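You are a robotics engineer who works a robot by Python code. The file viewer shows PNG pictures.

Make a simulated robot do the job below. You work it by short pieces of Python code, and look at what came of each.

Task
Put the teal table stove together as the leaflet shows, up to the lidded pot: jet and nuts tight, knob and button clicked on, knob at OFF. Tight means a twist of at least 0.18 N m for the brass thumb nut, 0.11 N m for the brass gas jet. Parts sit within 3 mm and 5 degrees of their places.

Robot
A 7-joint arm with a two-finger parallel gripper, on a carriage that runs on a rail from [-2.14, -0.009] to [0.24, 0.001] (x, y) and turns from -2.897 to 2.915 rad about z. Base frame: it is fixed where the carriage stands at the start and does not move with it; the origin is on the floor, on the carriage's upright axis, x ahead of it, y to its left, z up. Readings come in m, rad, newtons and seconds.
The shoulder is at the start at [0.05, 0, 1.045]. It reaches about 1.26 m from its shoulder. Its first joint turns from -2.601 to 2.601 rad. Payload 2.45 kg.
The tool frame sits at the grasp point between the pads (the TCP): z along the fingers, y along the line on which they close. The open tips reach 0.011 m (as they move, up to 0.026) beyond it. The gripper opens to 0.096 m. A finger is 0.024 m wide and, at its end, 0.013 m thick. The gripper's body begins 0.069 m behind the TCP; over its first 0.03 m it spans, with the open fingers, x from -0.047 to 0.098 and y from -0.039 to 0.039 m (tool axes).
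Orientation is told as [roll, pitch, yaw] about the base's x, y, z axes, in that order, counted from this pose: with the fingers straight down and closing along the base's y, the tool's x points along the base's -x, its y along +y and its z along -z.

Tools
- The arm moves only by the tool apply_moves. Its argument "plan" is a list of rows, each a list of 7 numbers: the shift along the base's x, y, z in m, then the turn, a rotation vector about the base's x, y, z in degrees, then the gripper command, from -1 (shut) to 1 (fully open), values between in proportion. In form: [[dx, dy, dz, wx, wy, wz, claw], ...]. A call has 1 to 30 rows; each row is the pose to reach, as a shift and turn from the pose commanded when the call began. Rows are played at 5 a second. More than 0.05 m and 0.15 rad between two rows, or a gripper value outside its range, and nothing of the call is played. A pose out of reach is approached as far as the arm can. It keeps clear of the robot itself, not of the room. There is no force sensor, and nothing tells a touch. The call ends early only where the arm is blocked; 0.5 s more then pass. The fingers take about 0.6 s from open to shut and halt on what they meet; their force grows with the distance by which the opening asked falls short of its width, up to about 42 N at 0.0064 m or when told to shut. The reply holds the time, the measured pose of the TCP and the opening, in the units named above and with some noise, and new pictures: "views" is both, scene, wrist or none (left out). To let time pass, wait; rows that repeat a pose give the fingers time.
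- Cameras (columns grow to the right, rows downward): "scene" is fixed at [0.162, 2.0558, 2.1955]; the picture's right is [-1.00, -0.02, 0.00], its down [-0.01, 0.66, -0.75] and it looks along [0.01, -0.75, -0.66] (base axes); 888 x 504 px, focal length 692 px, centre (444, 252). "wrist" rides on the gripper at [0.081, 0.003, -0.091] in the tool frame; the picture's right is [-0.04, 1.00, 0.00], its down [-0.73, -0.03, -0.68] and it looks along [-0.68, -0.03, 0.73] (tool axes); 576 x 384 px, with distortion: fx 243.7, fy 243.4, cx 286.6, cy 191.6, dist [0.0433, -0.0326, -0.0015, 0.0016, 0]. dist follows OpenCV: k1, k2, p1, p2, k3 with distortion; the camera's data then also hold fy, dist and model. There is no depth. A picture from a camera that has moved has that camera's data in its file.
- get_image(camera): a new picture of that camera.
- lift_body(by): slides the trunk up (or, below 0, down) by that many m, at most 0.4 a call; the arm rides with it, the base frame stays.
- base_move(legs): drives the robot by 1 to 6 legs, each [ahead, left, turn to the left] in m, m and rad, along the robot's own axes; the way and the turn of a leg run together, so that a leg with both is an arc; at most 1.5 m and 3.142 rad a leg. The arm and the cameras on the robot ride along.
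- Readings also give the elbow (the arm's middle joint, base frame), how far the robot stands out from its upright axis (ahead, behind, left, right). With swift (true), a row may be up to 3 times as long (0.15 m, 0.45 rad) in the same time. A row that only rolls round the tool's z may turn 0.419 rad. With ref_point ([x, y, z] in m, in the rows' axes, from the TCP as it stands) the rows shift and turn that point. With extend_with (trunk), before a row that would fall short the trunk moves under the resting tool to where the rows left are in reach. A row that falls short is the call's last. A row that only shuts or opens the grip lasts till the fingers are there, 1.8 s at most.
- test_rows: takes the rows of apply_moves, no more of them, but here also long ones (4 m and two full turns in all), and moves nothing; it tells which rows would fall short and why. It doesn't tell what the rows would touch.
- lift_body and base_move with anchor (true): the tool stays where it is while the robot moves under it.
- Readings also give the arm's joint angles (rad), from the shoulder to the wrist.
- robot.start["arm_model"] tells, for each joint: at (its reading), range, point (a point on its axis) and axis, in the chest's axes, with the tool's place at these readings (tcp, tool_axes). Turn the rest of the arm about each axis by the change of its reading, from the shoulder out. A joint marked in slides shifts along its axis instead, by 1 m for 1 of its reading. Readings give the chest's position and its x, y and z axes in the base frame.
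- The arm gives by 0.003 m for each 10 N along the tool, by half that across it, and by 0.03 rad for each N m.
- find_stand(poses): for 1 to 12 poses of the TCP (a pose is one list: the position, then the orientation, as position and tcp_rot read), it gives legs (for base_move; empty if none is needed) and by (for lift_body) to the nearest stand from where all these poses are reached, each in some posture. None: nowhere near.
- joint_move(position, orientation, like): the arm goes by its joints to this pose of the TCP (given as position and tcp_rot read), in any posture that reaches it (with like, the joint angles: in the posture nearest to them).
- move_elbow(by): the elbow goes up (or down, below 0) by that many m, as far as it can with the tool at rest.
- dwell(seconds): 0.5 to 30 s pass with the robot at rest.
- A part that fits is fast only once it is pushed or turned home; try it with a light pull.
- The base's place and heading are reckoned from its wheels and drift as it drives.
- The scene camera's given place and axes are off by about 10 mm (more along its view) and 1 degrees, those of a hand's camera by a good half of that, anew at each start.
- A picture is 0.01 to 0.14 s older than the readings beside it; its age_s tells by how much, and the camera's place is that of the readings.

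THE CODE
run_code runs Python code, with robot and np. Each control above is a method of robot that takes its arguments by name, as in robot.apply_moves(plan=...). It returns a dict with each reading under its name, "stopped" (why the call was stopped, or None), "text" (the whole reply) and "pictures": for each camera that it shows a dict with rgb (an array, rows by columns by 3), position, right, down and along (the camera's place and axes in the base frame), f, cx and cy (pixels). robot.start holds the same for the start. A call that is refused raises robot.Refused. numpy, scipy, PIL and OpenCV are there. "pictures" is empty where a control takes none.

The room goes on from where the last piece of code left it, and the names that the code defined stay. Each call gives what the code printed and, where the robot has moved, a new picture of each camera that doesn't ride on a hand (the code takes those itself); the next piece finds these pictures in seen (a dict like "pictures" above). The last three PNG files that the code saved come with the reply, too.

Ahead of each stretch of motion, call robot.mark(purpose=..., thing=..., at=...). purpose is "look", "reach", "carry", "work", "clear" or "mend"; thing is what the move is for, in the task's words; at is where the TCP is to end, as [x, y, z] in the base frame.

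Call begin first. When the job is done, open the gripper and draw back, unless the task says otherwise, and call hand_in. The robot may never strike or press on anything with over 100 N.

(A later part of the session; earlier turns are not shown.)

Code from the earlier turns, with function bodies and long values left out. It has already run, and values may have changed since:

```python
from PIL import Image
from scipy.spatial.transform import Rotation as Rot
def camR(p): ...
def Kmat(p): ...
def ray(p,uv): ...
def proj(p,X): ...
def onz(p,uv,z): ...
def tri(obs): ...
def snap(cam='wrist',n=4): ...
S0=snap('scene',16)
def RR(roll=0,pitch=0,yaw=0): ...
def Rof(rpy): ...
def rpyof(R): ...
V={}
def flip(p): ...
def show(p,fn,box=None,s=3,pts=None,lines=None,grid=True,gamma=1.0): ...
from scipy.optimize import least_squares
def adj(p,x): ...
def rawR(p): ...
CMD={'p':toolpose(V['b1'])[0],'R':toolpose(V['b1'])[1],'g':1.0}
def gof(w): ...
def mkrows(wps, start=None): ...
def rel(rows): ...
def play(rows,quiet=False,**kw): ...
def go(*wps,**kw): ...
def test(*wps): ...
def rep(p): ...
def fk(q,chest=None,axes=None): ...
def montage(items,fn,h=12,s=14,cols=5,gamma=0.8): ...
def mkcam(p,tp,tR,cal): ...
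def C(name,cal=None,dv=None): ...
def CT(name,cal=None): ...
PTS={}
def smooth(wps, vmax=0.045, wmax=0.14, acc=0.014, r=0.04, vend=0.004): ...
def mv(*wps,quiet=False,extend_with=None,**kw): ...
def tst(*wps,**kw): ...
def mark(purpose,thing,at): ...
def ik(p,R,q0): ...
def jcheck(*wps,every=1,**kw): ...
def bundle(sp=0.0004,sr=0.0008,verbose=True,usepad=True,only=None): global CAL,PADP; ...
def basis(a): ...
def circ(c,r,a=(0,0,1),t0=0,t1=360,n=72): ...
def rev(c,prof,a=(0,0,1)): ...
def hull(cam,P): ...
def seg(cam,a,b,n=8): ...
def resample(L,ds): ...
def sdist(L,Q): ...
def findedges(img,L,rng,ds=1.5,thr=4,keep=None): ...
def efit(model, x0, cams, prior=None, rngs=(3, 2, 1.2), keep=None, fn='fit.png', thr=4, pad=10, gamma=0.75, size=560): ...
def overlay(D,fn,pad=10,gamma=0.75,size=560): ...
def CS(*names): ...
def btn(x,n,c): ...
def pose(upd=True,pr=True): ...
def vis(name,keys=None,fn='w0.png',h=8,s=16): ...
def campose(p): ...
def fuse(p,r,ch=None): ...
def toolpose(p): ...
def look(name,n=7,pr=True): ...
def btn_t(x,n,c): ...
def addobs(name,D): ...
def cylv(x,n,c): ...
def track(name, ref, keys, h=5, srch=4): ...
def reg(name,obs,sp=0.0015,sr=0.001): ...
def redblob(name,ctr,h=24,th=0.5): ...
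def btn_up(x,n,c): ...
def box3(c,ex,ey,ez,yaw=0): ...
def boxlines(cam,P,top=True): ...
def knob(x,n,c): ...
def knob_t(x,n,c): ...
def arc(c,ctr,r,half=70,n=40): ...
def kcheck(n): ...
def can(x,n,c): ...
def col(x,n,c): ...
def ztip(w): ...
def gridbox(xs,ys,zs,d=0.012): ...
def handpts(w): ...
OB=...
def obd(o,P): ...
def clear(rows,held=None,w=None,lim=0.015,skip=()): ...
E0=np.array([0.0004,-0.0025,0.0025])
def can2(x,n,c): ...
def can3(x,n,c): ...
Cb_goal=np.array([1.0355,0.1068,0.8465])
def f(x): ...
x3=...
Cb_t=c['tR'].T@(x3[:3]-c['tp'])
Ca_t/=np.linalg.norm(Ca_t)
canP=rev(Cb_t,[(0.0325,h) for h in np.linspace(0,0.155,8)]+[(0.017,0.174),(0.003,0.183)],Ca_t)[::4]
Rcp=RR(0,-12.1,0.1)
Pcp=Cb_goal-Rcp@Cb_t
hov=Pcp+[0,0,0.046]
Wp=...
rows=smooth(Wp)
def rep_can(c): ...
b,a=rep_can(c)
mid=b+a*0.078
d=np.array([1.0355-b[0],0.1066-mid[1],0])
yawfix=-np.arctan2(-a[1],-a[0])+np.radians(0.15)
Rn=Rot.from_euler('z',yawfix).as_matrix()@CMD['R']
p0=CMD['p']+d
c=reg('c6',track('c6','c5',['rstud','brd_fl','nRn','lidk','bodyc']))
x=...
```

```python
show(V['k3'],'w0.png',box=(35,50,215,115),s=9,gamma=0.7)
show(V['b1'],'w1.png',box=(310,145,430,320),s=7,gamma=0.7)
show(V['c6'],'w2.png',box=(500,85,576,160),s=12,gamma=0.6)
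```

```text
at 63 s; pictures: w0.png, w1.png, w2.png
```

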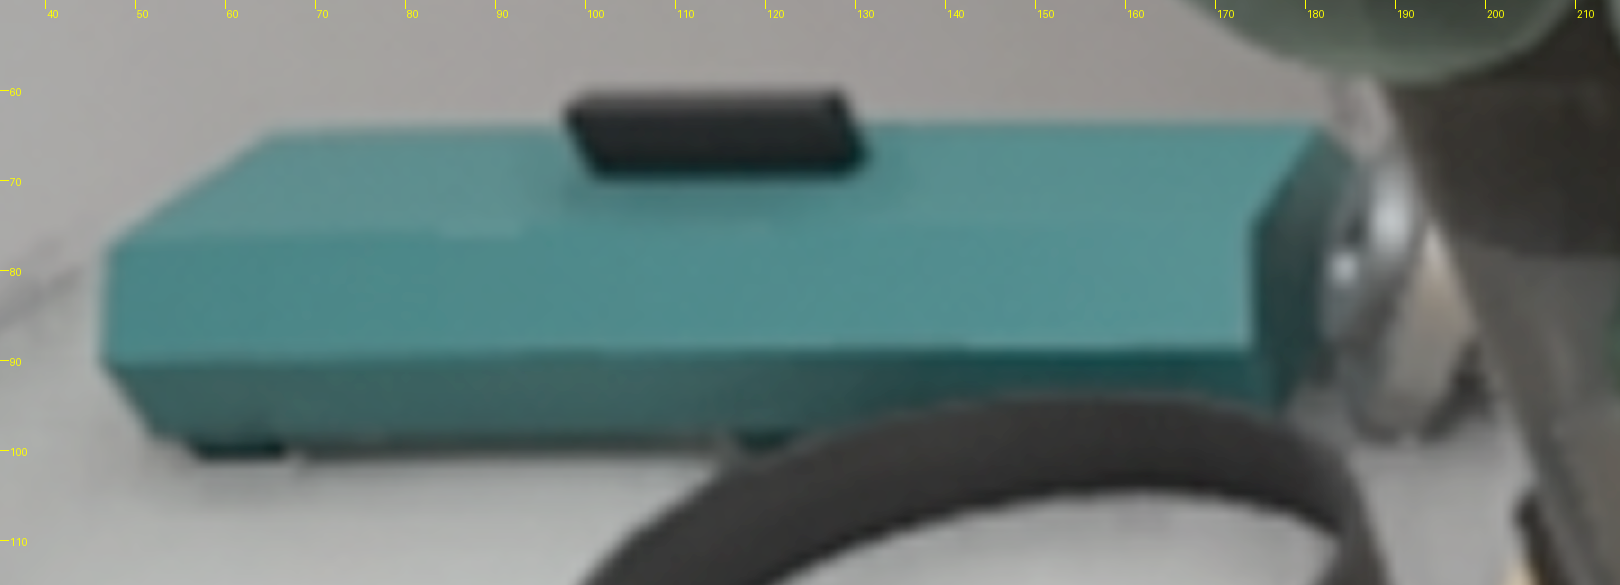

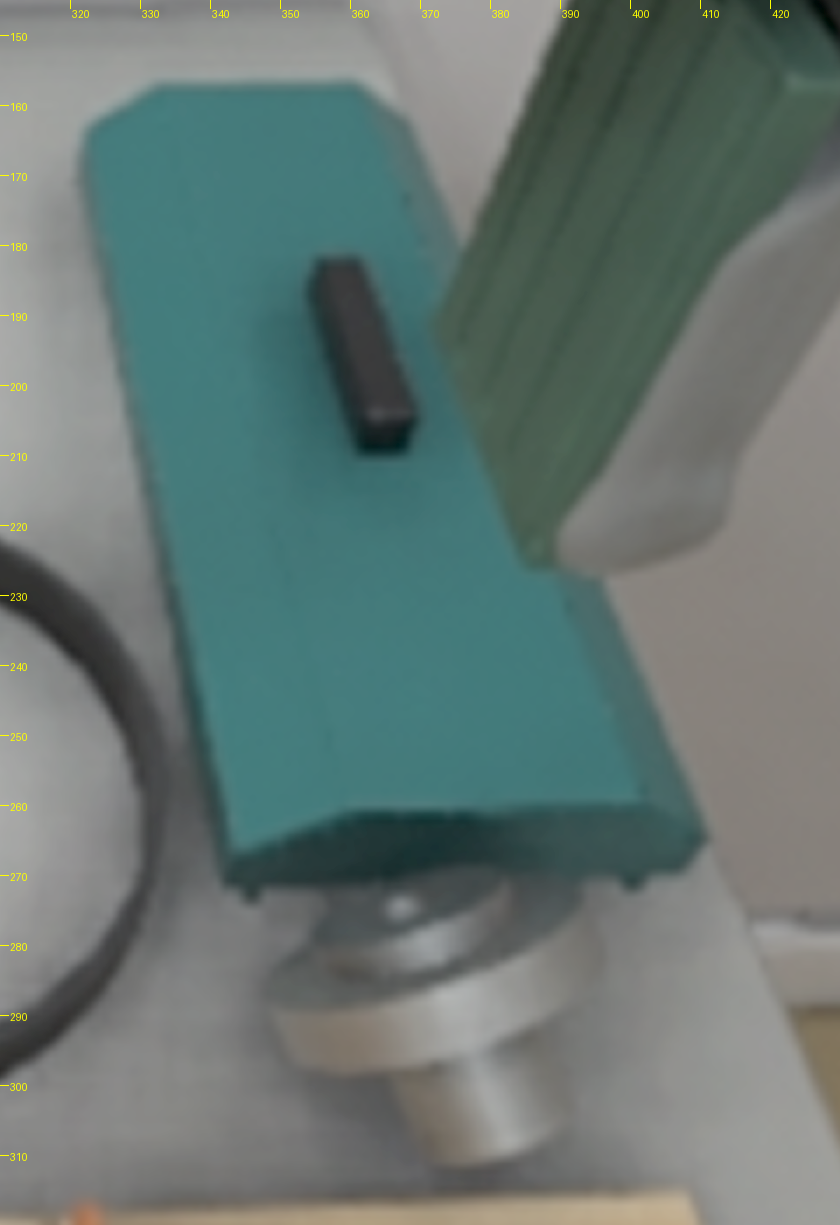

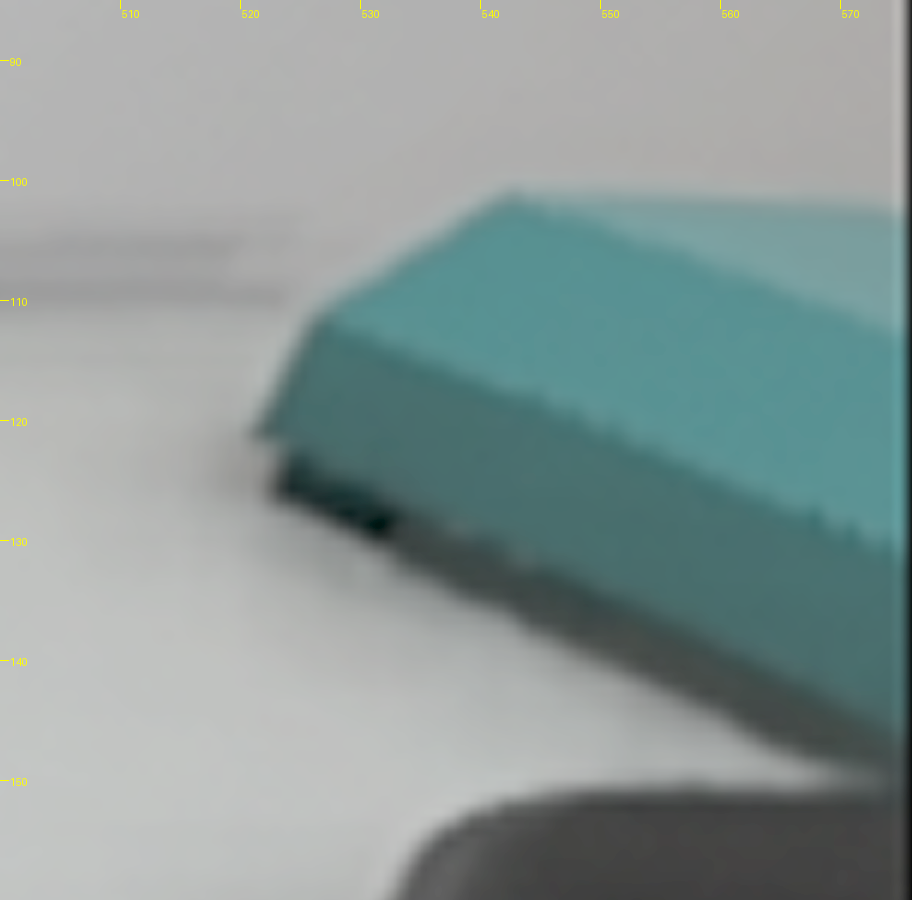

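```python
def covpts(x):
    cx,cy,yaw,L,W,Wt,z0,z1,z2,hx,hl,hw,hz=x
    Rz=Rot.from_euler('z',yaw).as_matrix(); D={}
    for e,a in (('f',1),('n',-1)):
        for s,b in (('l',1),('r',-1)):
            for nm,w,z in (('t',Wt,z2),('s',W,z1),('b',W,z0)): D[nm+e+s]=np.array([cx,cy,0])+Rz@[a*L/2,b*w/2,z]
            for nm,z in (('H',hz),('h',z2)): D[nm+e+s]=np.array([cx,cy,0])+Rz@[hx+a*hl/2,b*hw/2,z]
    return D
CO={'k3':dict(tfl=(46.7,77),tfr=(65,64.5),tnr=(181.3,63.5),tnl=(174.2,75),sfl=(46,90),snl=(174.2,88.7),bfl=(52,98.5),Hfl=(97.3,62.3),Hfr=(100,60),Hnr=(128.5,60),hfl=(101,69.7),hnl=(130,69.5)),
 'b1':dict(tfl=(332.5,156.7),tfr=(361,156.3),tnr=(402.3,259.7),tnl=(359.5,261),sfl=(322,164),snl=(343.3,267),snr=(411,264.7),sfr=(368.5,162),bnl=(342,271.3),bnr=(407.5,269.3),Hfl=(355,181.8),Hfr=(361.7,181.7),Hnl=(361.7,204.3),Hnr=(369.5,204),hnl=(361,209.7),hnr=(368,209.5)),
 'c6':dict(tfl=(542.5,100.7),sfl=(526,111.3),bfl=(521,121.3)),
 'start':dict(tnr=(360.5,160.5),tnl=(331,161.5),snl=(321,167),snr=(368.7,166),bnr=(367,172))}
def f(x):
    D=covpts(x); return np.concatenate([proj(C(v),D[k])[0]-uv for v in CO for k,uv in CO[v].items()])
s=least_squares(f,[1.1,-0.3,0,0.2,0.09,0.055,0.806,0.82,0.835,0,0.05,0.01,0.85],x_scale=0.001,loss='soft_l1',f_scale=0.5); xcov=s.x; print(xcov,np.degrees(xcov[2]),np.sqrt(np.mean(s.fun**2)))
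D=covpts(xcov)
def ony(c,uv,y):
    o,d=ray(c,uv); return o+d*(y-o[1])/d[1]
def onx(c,uv,x):
    o,d=ray(c,uv); return o+d*(x-o[0])/d[0]
print(D['bnl'],D['bnr'],D['bfl'])
for uv in [(344.5,273.7),(347,273.7),(399,272.2),(401.5,272.2)]: print('tab',onz(C('b1'),uv,0.7993))
for uv in [(57,101),(67,101),(117,100.3)]: print('tab k3',onz(C('k3'),uv,0.7993))
for uv in [(522.7,126),(532.5,130)]: print('tab c6',onz(C('c6'),uv,0.7993))
zw=0.8535
for n,v,uv in [('div far l','st1',(269,164)),('div far r','st1',(276.8,164)),('rwall in far','st1',(333.3,164)),('rwall out far','st1',(336.8,161.7)),('div near l','c6',(156.3,259.5)),('div near r','c6',(178.3,258.5)),('rw near in','c6',(388,252.7)),('rw near out','c6',(400,252.2)),('rw in pan','st1',(376,327)),('rw out pan','st1',(383,327)),('div pan l','st1',(266.3,330)),('div pan r','st1',(277.3,330))]:
    print(n,onz(C(v),uv,zw))
```

```text
[ 1.1055 -0.3001  0.0028  0.2096  0.0894  0.0538  0.8068  0.8215  0.8368  0.0006  0.0475  0.0106  0.8495] 0.1591333686495558 0.4093088180460357
[ 1.0006 -0.2557  0.8068] [ 1.0009 -0.3451  0.8068] [ 1.2102 -0.2551  0.8068]
tab [ 1.0013 -0.2611  0.7993]
tab [ 1.0012 -0.2645  0.7993]
tab [ 1.0015 -0.3367  0.7993]
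tab [ 1.0014 -0.3402  0.7993]
tab k3 [ 1.2085 -0.2592  0.7993]
tab k3 [ 1.1906 -0.2584  0.7993]
tab k3 [ 1.1053 -0.2588  0.7993]
tab c6 [ 1.2093 -0.2611  0.7993]
tab c6 [ 1.1928 -0.2627  0.7993]
div far l [1.0547 0.1576 0.8535]
div far r [1.0545 0.1466 0.8535]
rwall in far [1.0525 0.0664 0.8535]
rwall out far [1.0575 0.0605 0.8535]
div near l [0.9228 0.156  0.8535]
div near r [0.9229 0.1478 0.8535]
rw near in [0.9227 0.066  0.8535]
rw near out [0.9229 0.0612 0.8535]
rw in pan [0.8445 0.0659 0.8535]
rw out pan [0.8443 0.0601 0.8535]
div pan l [0.8453 0.1561 0.8535]
div pan r [0.845  0.1472 0.8535]
at 63 s; pictures: none, as the robot has not moved
```

```python
OB['can']=('b',0.86,1.037,0.074,0.139,0.879)
mark('clear','gas cartridge',CMD['p']+[0,0,0.08])
go(dict(g=gof(0.078)),quiet=True)
mv(dict(p=CMD['p']+[-0.008,0,0.05],r=0.02),dict(p=[0.93,0.085,0.975],R=RR(0,0,0),g=gof(0.07)))
look('c7'); show(V['c7'],'w0.png')
Image.fromarray(S0['rgb'][92:128,162:245]).resize((1494,648),Image.BICUBIC).save('s1.png')
show(V['st2'],'w1.png',box=(165,55,265,100),s=14,gamma=0.6)
```

```text
t 65.7 cmd [0.93  0.085 0.975] [-0.  0.  0.] read [0.9306, 0.0811, 0.9784] [0.17 0.11 0.06] w 0.0701 q [-0.113, 1.569, 0.113, 0.115, 0.003, -1.573, 0.113]
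c7 pose [0.9302 0.0824 0.9774] [0.17 0.16 0.11] err mm [ 0.2 -2.6  2.4] deg [0.17 0.16 0.11] spread [1.  0.8 0.8]
at 66 s; pictures: scene, w0.png, s1.png, w1.png
```

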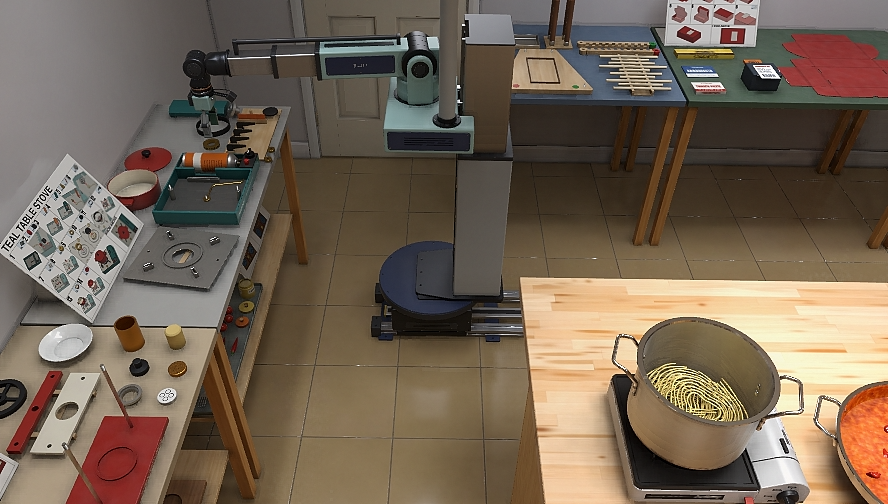

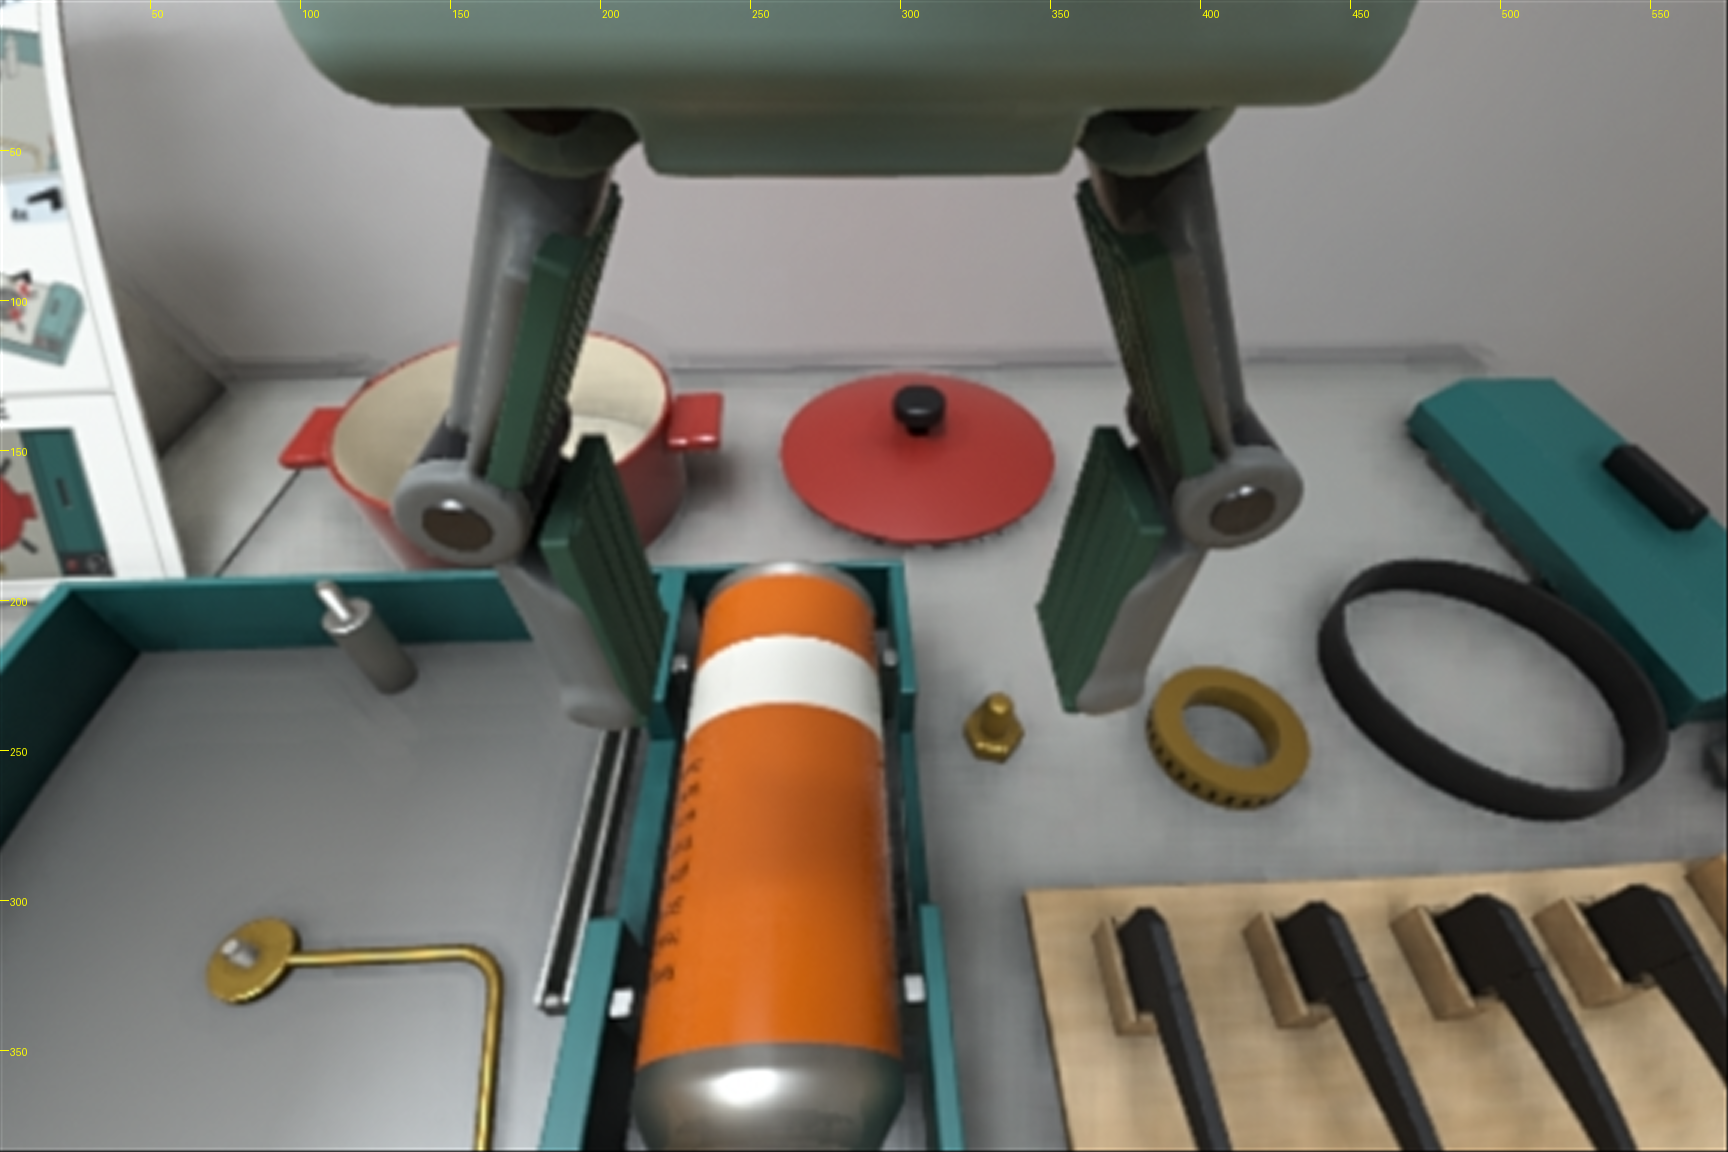

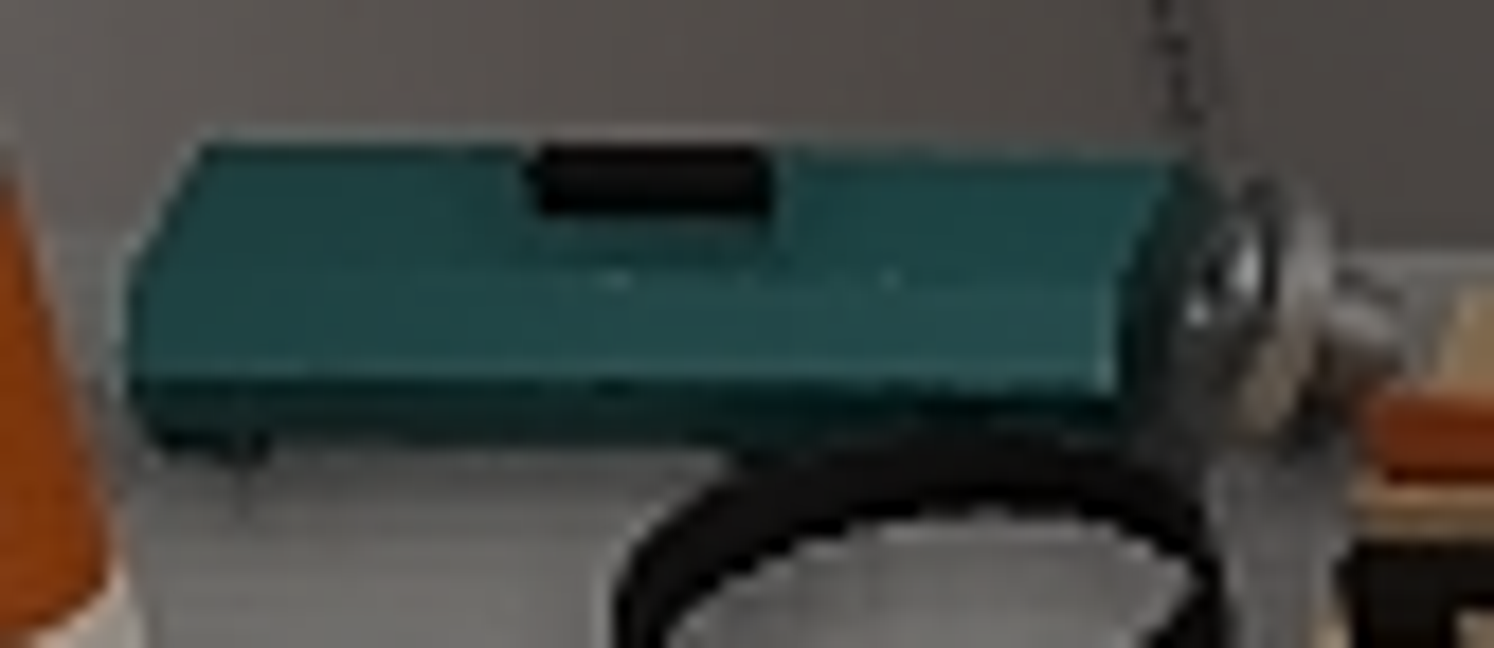

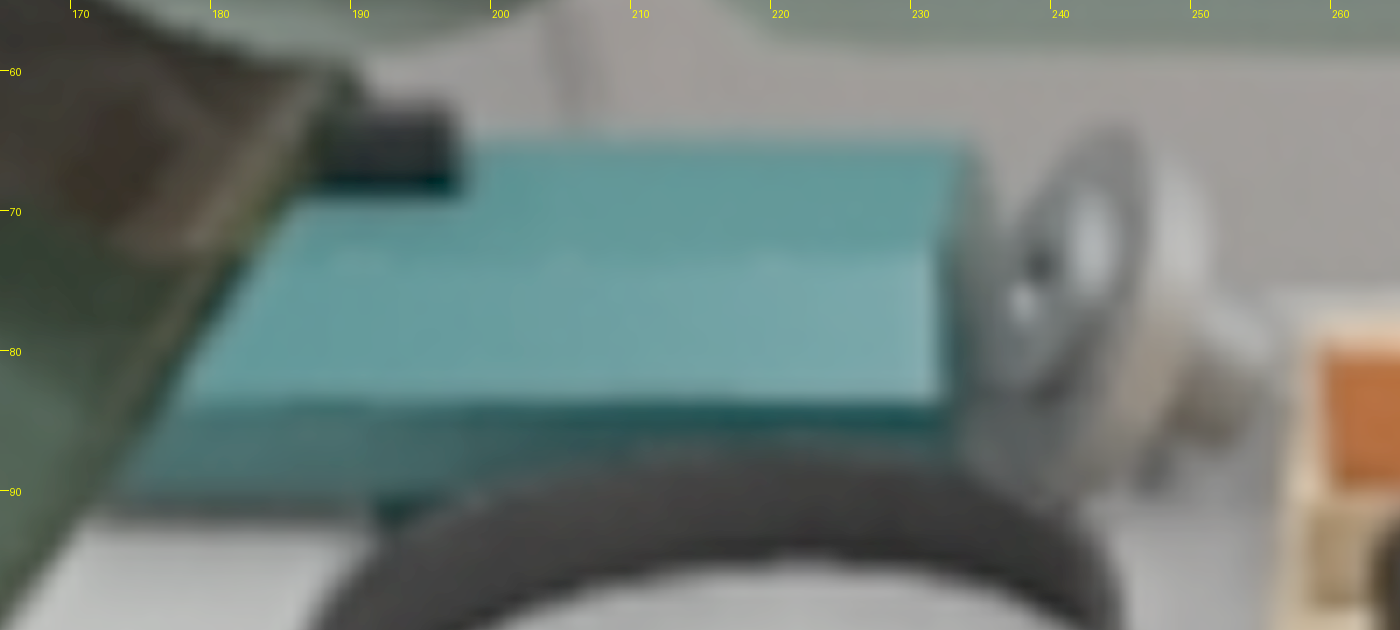

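```python
c=C('c7'); ks=['jstud','rstud','jet','brd_fl','bodyc','lidk','pFR','pFL','pRR','pRL','nRn','nRf']
its=[('c7',proj(c,PTS[k])[0],k) for k in ks]+[('c7',(21.7,194.5),'bodyL'),('bt10',(65.5,80),'bodyL'),('st1',(101,168.5),'bodyL'),('c1',(531,259.5),'bodyc')]
montage(its,'w0.png',h=8,s=16,cols=6)
show(V['c7'],'w1.png',box=(165,175,330,350),s=7,gamma=0.7)
```

```text
at 66 s; pictures: w0.png, w1.png
```

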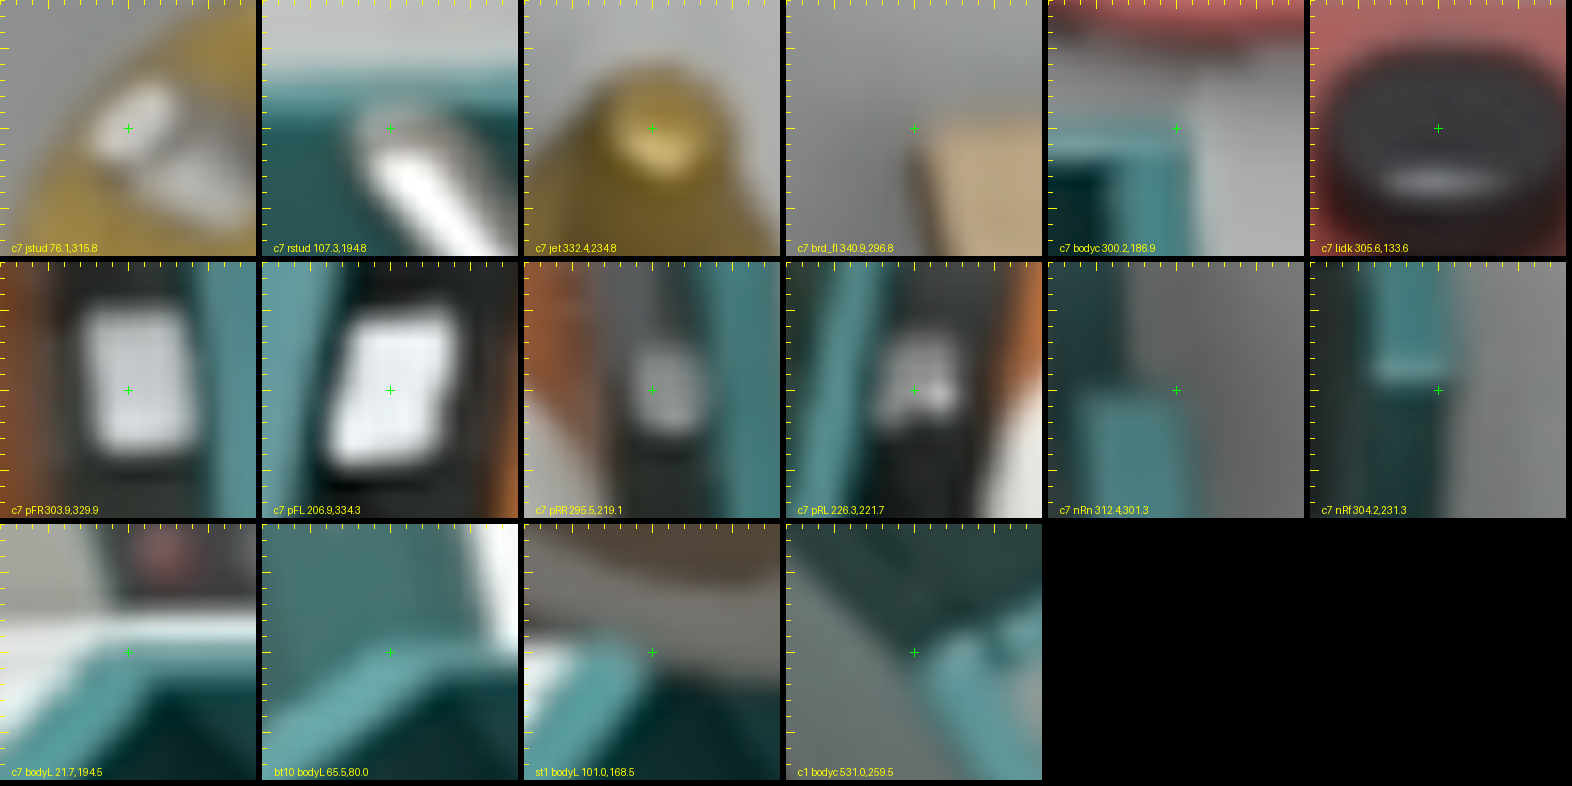

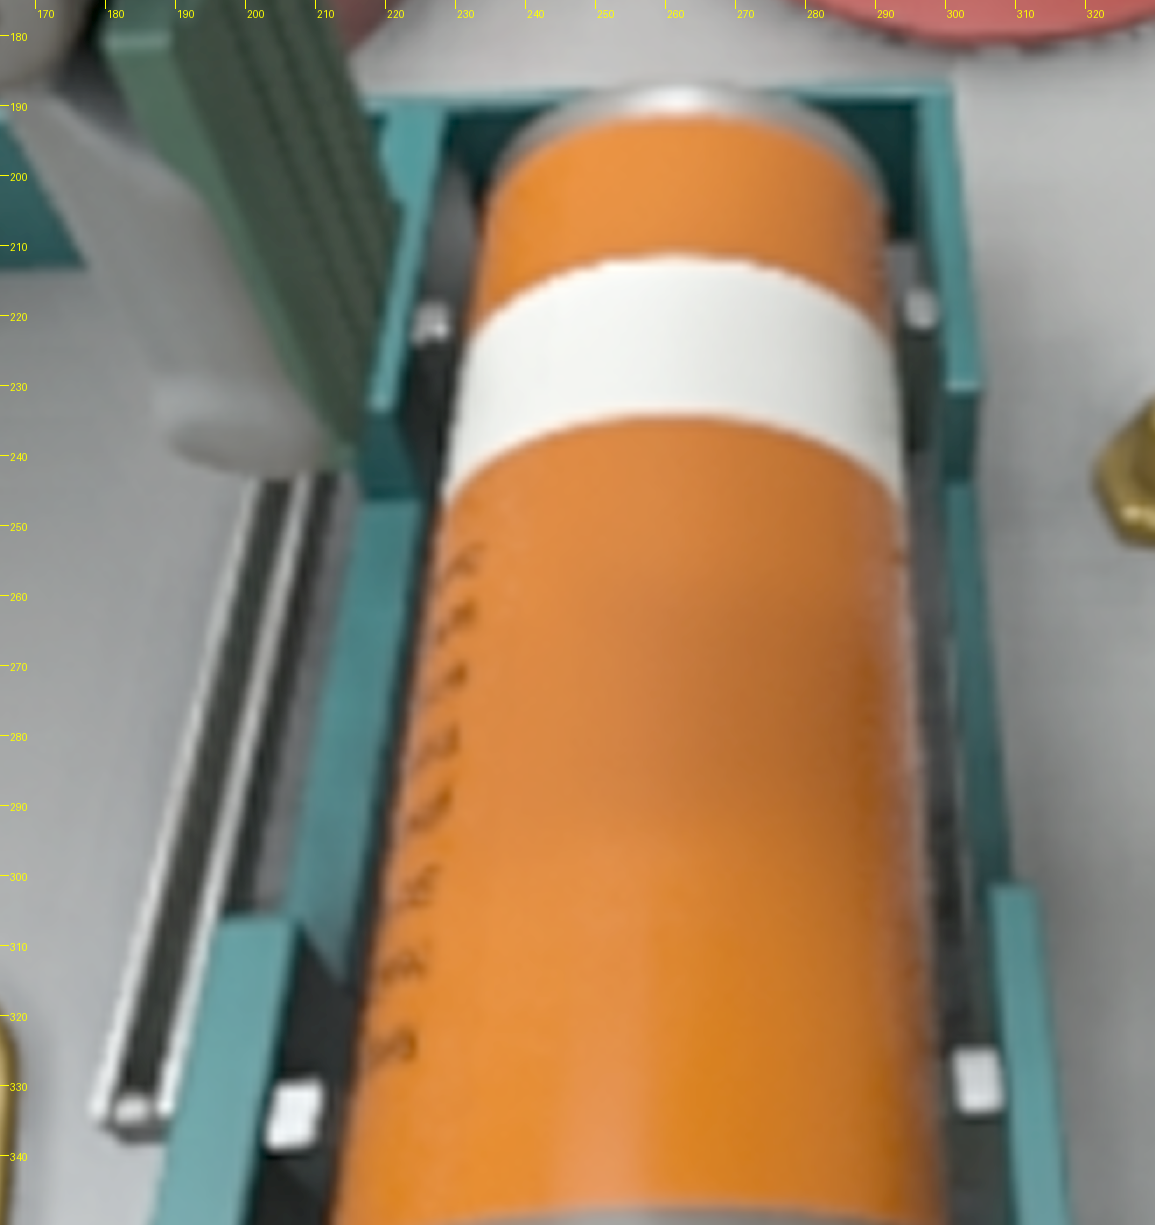

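```python
addobs('c7',dict(jstud=(76.2,315.5),rstud=(107.3,194.6),jet=(332.8,234.2),brd_fl=(341.5,296.4),bodyc=(301.0,186.2),lidk=(306.2,133.3),pFR=(304.6,329.4),pFL=(207.0,334.3),pRR=(296.4,219.0),pRL=(226.5,221.0),nRn=(312.6,301.3),nRf=(305.0,230.9),bodyL=(19.3,193.9)))
addobs('bt10',dict(bodyL=(64.5,79.6))); addobs('c1',dict(bodyc=(531.2,260.0),jet=(556.5,183.5),lidk=(380.5,302.5)))
addobs('c4',dict(jstud=(4.3,338.6),rstud=(83.0,177.9),jet=(378.9,232.9),brd_fl=(407.3,318.3)))
bundle(sp=0.0008,only=['jstud','rstud','fstud','jet','brd_fl','bodyc','bodyL','lidk','pFR','pFL','pRR','pRL','nRn','nRf','pan_fr','pan_fl'])
def body(x,n,c):
    x0,x1,y0,y1,t,d0,d1,z,yaw,xp=x; Rz=Rot.from_euler('z',yaw).as_matrix(); O=np.array([0.93,0.2,0])
    def S(a,b,zz=None): return seg(c,O+Rz@(np.array([*a,z if zz is None else zz])-O),O+Rz@(np.array([*b,z if zz is None else zz])-O),24)
    L={'st1':[S((x1,0.065),(x1,0.25)),S((x1-t,0.07),(x1-t,0.14)),S((x1-t,0.165),(x1-t,0.25)),S((0.85,y0),(0.92,y0)),S((0.85,y0+t),(0.92,y0+t)),S((0.85,d0),(0.92,d0)),S((0.85,d1),(0.92,d1)),S((1.0,y0),(1.05,y0)),S((1.0,y0+t),(1.05,y0+t)),S((1.0,d0),(1.05,d0)),S((1.0,d1),(1.05,d1)),S((0.93,y1),(1.04,y1)),S((0.9,y1-t),(1.04,y1-t))],
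     'st2':[S((x1,0.16),(x1,0.27)),S((x1-t,0.16),(x1-t,0.26)),S((x0,0.16),(x0,0.3)),S((x0+t,0.16),(x0+t,0.26)),S((0.85,d0),(0.92,d0)),S((0.85,d1),(0.92,d1))],
     'k3':[S((0.85,y0),(0.92,y0)),S((0.86,y0+t),(0.92,y0+t)),S((xp,0.1),(xp,0.14),0.8583)],
     'bt5':[S((x0,0.16),(x0,0.3)),S((x0+t,0.16),(x0+t,0.25)),S((0.85,y0),(0.9,y0)),S((0.85,y0+t),(0.9,y0+t)),S((xp,0.07),(xp,0.09),0.8583)],
     'c7':[S((x1,0.29),(x1,0.37)),S((x1-t,0.29),(x1-t,0.37)),S((x1,0.2),(x1,0.25)),S((x1-t,0.2),(x1-t,0.25)),S((0.88,y0),(0.92,y0)),S((0.88,y0+t),(0.92,y0+t)),S((0.88,d0),(0.92,d0)),S((0.88,d1),(0.92,d1)),S((1.0,y0),(1.05,y0)),S((1.0,y0+t),(1.05,y0+t)),S((1.025,y1),(1.05,y1)),S((1.02,y1-t),(1.05,y1-t))],
     'b1':[S((x1,0.065),(x1,0.14)),S((x1-t,0.07),(x1-t,0.14)),S((1.0,y0),(1.05,y0)),S((1.0,y0+t),(1.05,y0+t))]}
    return L[n]
xbody=efit(body,[0.7995,1.0575,0.0605,0.378,0.005,0.1475,0.1565,0.8535,0.002,0.8434],CS('st1','st2','k3','bt5','c7','b1'),prior=[.003,.003,.003,.01,.002,.003,.003,.002,.01,.003],rngs=(2,1.2,1.0))
```

```text
cal deg [ 0.5132 -0.8041 -0.0613] +- [0.0473 0.0512 0.0587] mm [-0.6647 -0.8403  2.9189] +- [0.4077 0.1374 0.575 ] pad [0.0235 0.0229 0.043  0.0486 0.0498 0.0105 0.0153 0.0166 0.0257] cost 130.77824791125022 221
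b1 [ 0.025  0.003 -0.005] [-0.77  0.9   0.15]
bt1 [ 0.011 -0.004 -0.023] [ 0.14 -0.54  0.03]
bt10 [-0.029  0.057 -0.07 ] [-0.43 -0.5   0.26]
bt2 [ 0.004 -0.004  0.011] [ 0.35 -0.5   0.19]
bt5 [ 0.023 -0.041  0.029] [ 0.93  0.79 -0.3 ]
c1 [ 0.003 -0.007  0.017] [-1.01 -0.04  0.33]
c4 [ 0.011 -0.004 -0.014] [ 0.29 -0.03 -0.56]
c7 [0.014 0.005 0.01 ] [-0.01  0.43 -0.39]
k2 [-0.007 -0.002  0.001] [-1.21 -0.35  0.07]
k3 [-0.023 -0.005  0.025] [ 0.67 -0.88 -0.22]
leaf [0.004 0.002 0.001] [-0.    0.13 -0.33]
st1 [-0.019  0.002 -0.014] [ 0.66 -0.18  0.25]
st2 [0.009 0.    0.05 ] [0.1  0.72 0.6 ]
start [ 0.031 -0.    -0.086] [ 0.55  0.85 -0.09]
jstud [0.9283 0.2696 0.8279] [0.4 0.5 0.7] {'st1': (-0.0, 0.2), 'st2': (0.1, -0.0), 'bt5': (-0.2, -0.2), 'bt10': (0.0, 0.1), 'c7': (0.0, -0.0), 'c4': (0.1, 0.1)}
fstud [0.8201 0.2691 0.871 ] [0.4 0.5 0.6] {'st1': (0.1, -0.1), 'st2': (0.2, 0.1), 'bt5': (0.1, 0.2), 'bt10': (0.0, -0.2)}
pan_fr [0.8435 0.0605 0.8583] [0.4 0.4 0.6] {'st1': (-0.2, -0.1), 'st2': (-0.1, -0.4), 'start': (0.2, 0.2), 'bt5': (0.3, 0.4), 'bt10': (-0.3, -0.1)}
rstud [1.0369 0.2704 0.8693] [0.6 0.6 0.6] {'st2': (0.2, 0.1), 'start': (-0.3, -0.6), 'bt10': (0.0, 0.3), 'c7': (0.2, -0.0), 'c4': (0.0, -0.2)}
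jet [1.0063 0.0261 0.8256] [0.5 0.4 0.6] {'st1': (0.4, 0.1), 'st2': (-0.1, 0.3), 'b1': (0.0, 0.6), 'k3': (-1.1, -0.2), 'k2': (0.0, 0.0), 'c7': (-0.0, 0.2), 'c1': (0.0, -0.1), 'c4': (0.0, 0.1)}
brd_fl [0.9437 0.0247 0.8059] [0.4 0.4 0.6] {'st1': (0.1, 0.1), 'b1': (0.1, -0.0), 'bt5': (-0.0, -0.3), 'bt10': (-0.3, -0.0), 'k3': (0.1, -0.4), 'c7': (0.0, 0.1), 'c4': (-0.1, 0.1)}
bodyc [1.0584 0.0607 0.8535] [0.5 0.4 0.6] {'st1': (-0.2, -0.1), 'b1': (-0.1, -0.4), 'bt10': (0.6, 0.1), 'c7': (-0.3, 0.1), 'c1': (0.0, -0.1)}
lidk [1.1955 0.0412 0.8384] [0.7 0.5 0.6] {'start': (0.5, 0.4), 'st1': (-0.0, 0.1), 'st2': (-0.1, -0.0), 'c7': (0.0, 0.1), 'c1': (0.1, 0.2)}
pan_fl [0.8436 0.1462 0.8577] [0.4 0.4 0.8] {'k3': (-0.2, 0.1), 'st2': (-0.1, -0.2), 'st1': (0.2, 0.4)}
pFR [0.9037 0.0686 0.8502] [0.4 0.4 0.8] {'st1': (-0.1, -0.1), 'k3': (0.2, 0.1), 'st2': (-0.3, -0.2), 'c7': (0.0, 0.1)}
pRR [1.0122 0.0689 0.8494] [0.7 0.5 0.8] {'st1': (0.1, -0.3), 'k3': (0.2, 0.1), 'st2': (-0.0, -0.1), 'c7': (-0.3, -0.2)}
pFL [0.9034 0.1441 0.8504] [0.5 0.4 0.7] {'st1': (0.2, -0.3), 'k3': (0.3, 0.3), 'bt10': (-0.3, -0.3), 'bt5': (0.3, 0.0), 'c7': (0.1, -0.0)}
pRL [1.0109 0.1444 0.8505] [0.9 0.5 0.9] {'st1': (-0.2, -0.1), 'bt10': (0.0, -0.0), 'c7': (0.1, 0.1)}
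nRn [0.9235 0.0604 0.8534] [0.6 0.5 0.9] {'st1': (-0.3, -0.1), 'k3': (0.1, -0.1), 'c7': (0.1, -0.1)}
nRf [0.9937 0.0609 0.853 ] [0.9 0.5 1. ] {'st1': (-0.2, -0.1), 'k3': (0.1, -0.0), 'c7': (-0.0, -0.1)}
bodyL [1.0571 0.3902 0.8533] [1.3 1.5 1. ] {'c7': (-0.2, -0.1), 'bt10': (0.2, 0.1)}
[[-0.2, 0.0], [-0.1, 0.1], [-0.0, 0.2], [0.3, -0.6], [-0.4, 0.3], [-0.2, 1.3], [0.0, 0.3], [0.5, -0.5]]
[[-0.3, -0.1], [-0.2, -0.5], [0.7, -0.2], [-0.1, 0.6], [-0.3, -0.0], [-0.3, -0.3], [0.9, -0.7], [-0.2, 0.5]]
fit [0.7983 1.0588 0.0605 0.3824 0.0051 0.1473 0.1569 0.8531 0.003  0.8433] sd [0.0001 0.0002 0.0001 0.0003 0.0001 0.0001 0.0001 0.0002 0.001  0.0002] rms px 0.42 n 1910
at 66 s; pictures: fit.png
```

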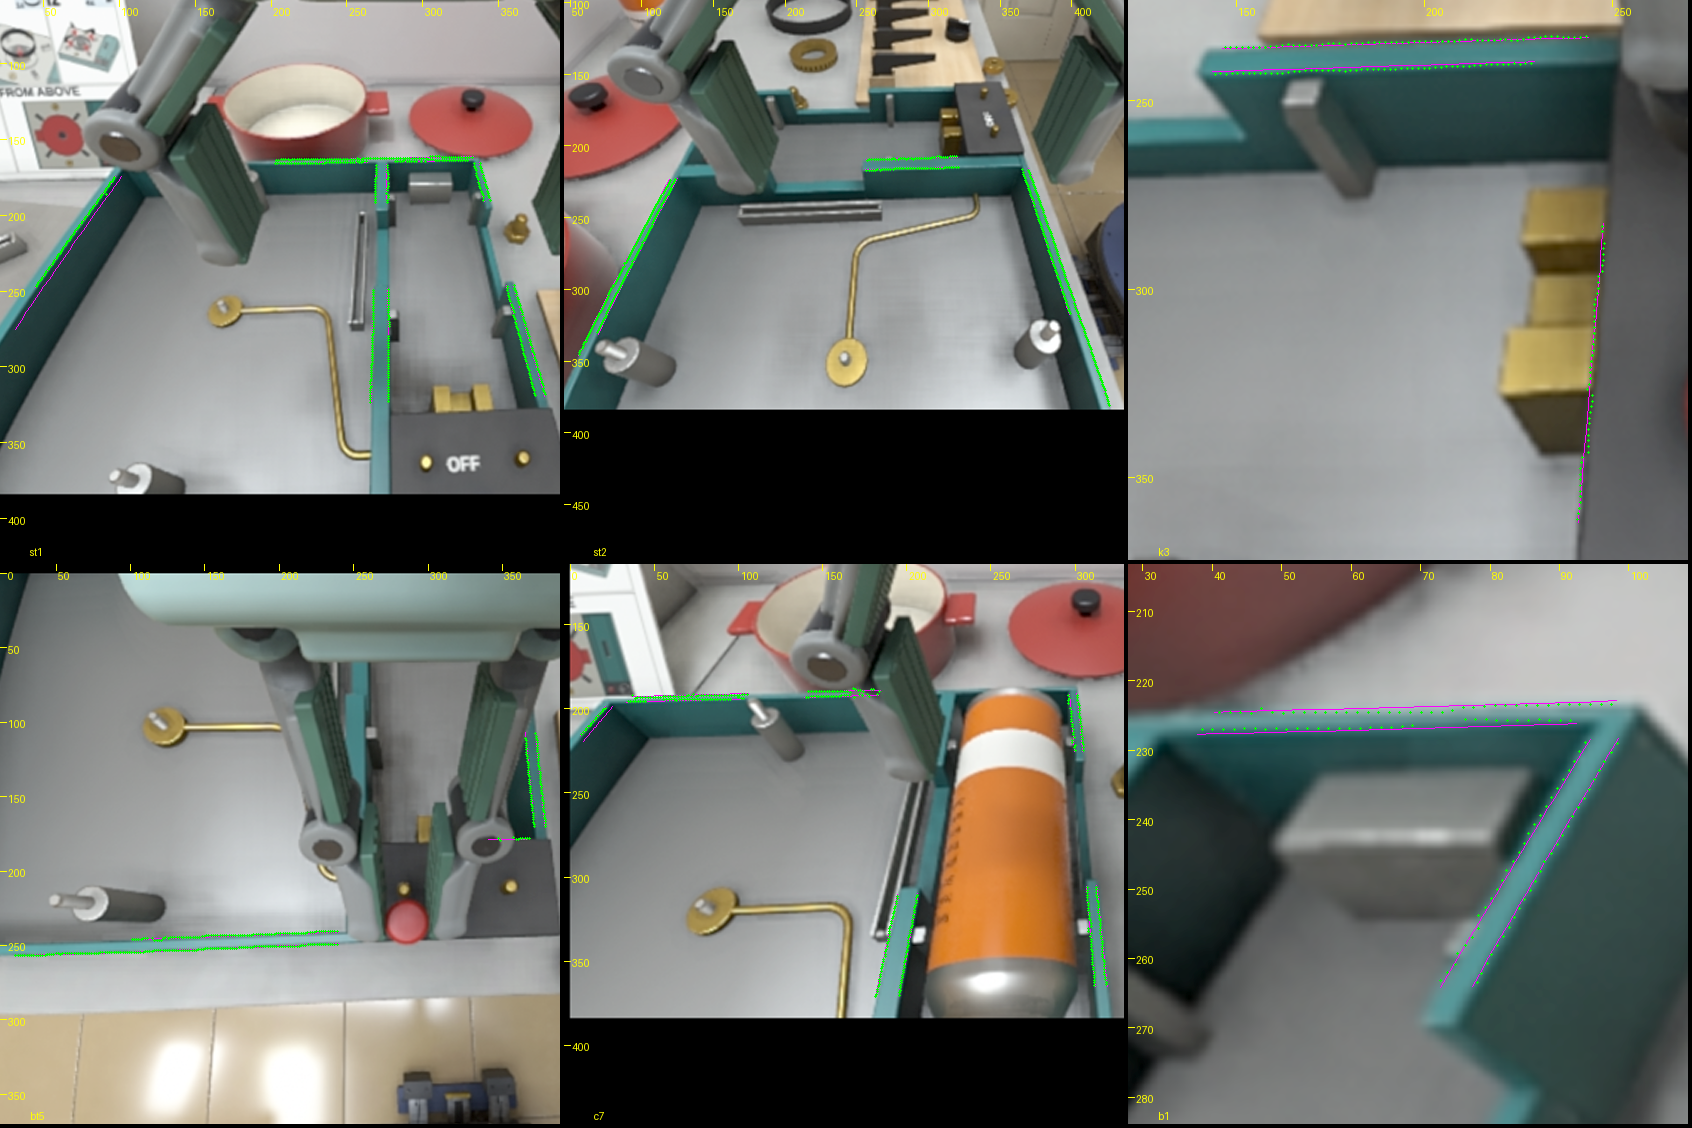

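```python
mark('reach','cover',[1.106,-0.300,0.8645])
mv(dict(p=np.array([0.985,-0.26,0.945])-E0,g=gof(0.03)))
look('v1'); show(V['v1'],'w0.png'); show(V['v1'],'w1.png',box=(270,260,400,384),s=10,gamma=0.7)
```

```text
t 68.7 cmd [ 0.9846 -0.2575  0.9425] [-0.  0.  0.] read [0.9835, -0.2631, 0.9475] [0.17 0.23 0.06] w 0.0296 q [0.347, 1.531, 0.161, 0.162, 0.002, -1.534, -0.347]
v1 pose [ 0.9837 -0.2617  0.9467] [0.16 0.19 0.09] err mm [-0.9 -4.2  4.2] deg [0.16 0.19 0.09] spread [0.9 0.5 0.7]
at 69 s; pictures: scene, w0.png, w1.png
```

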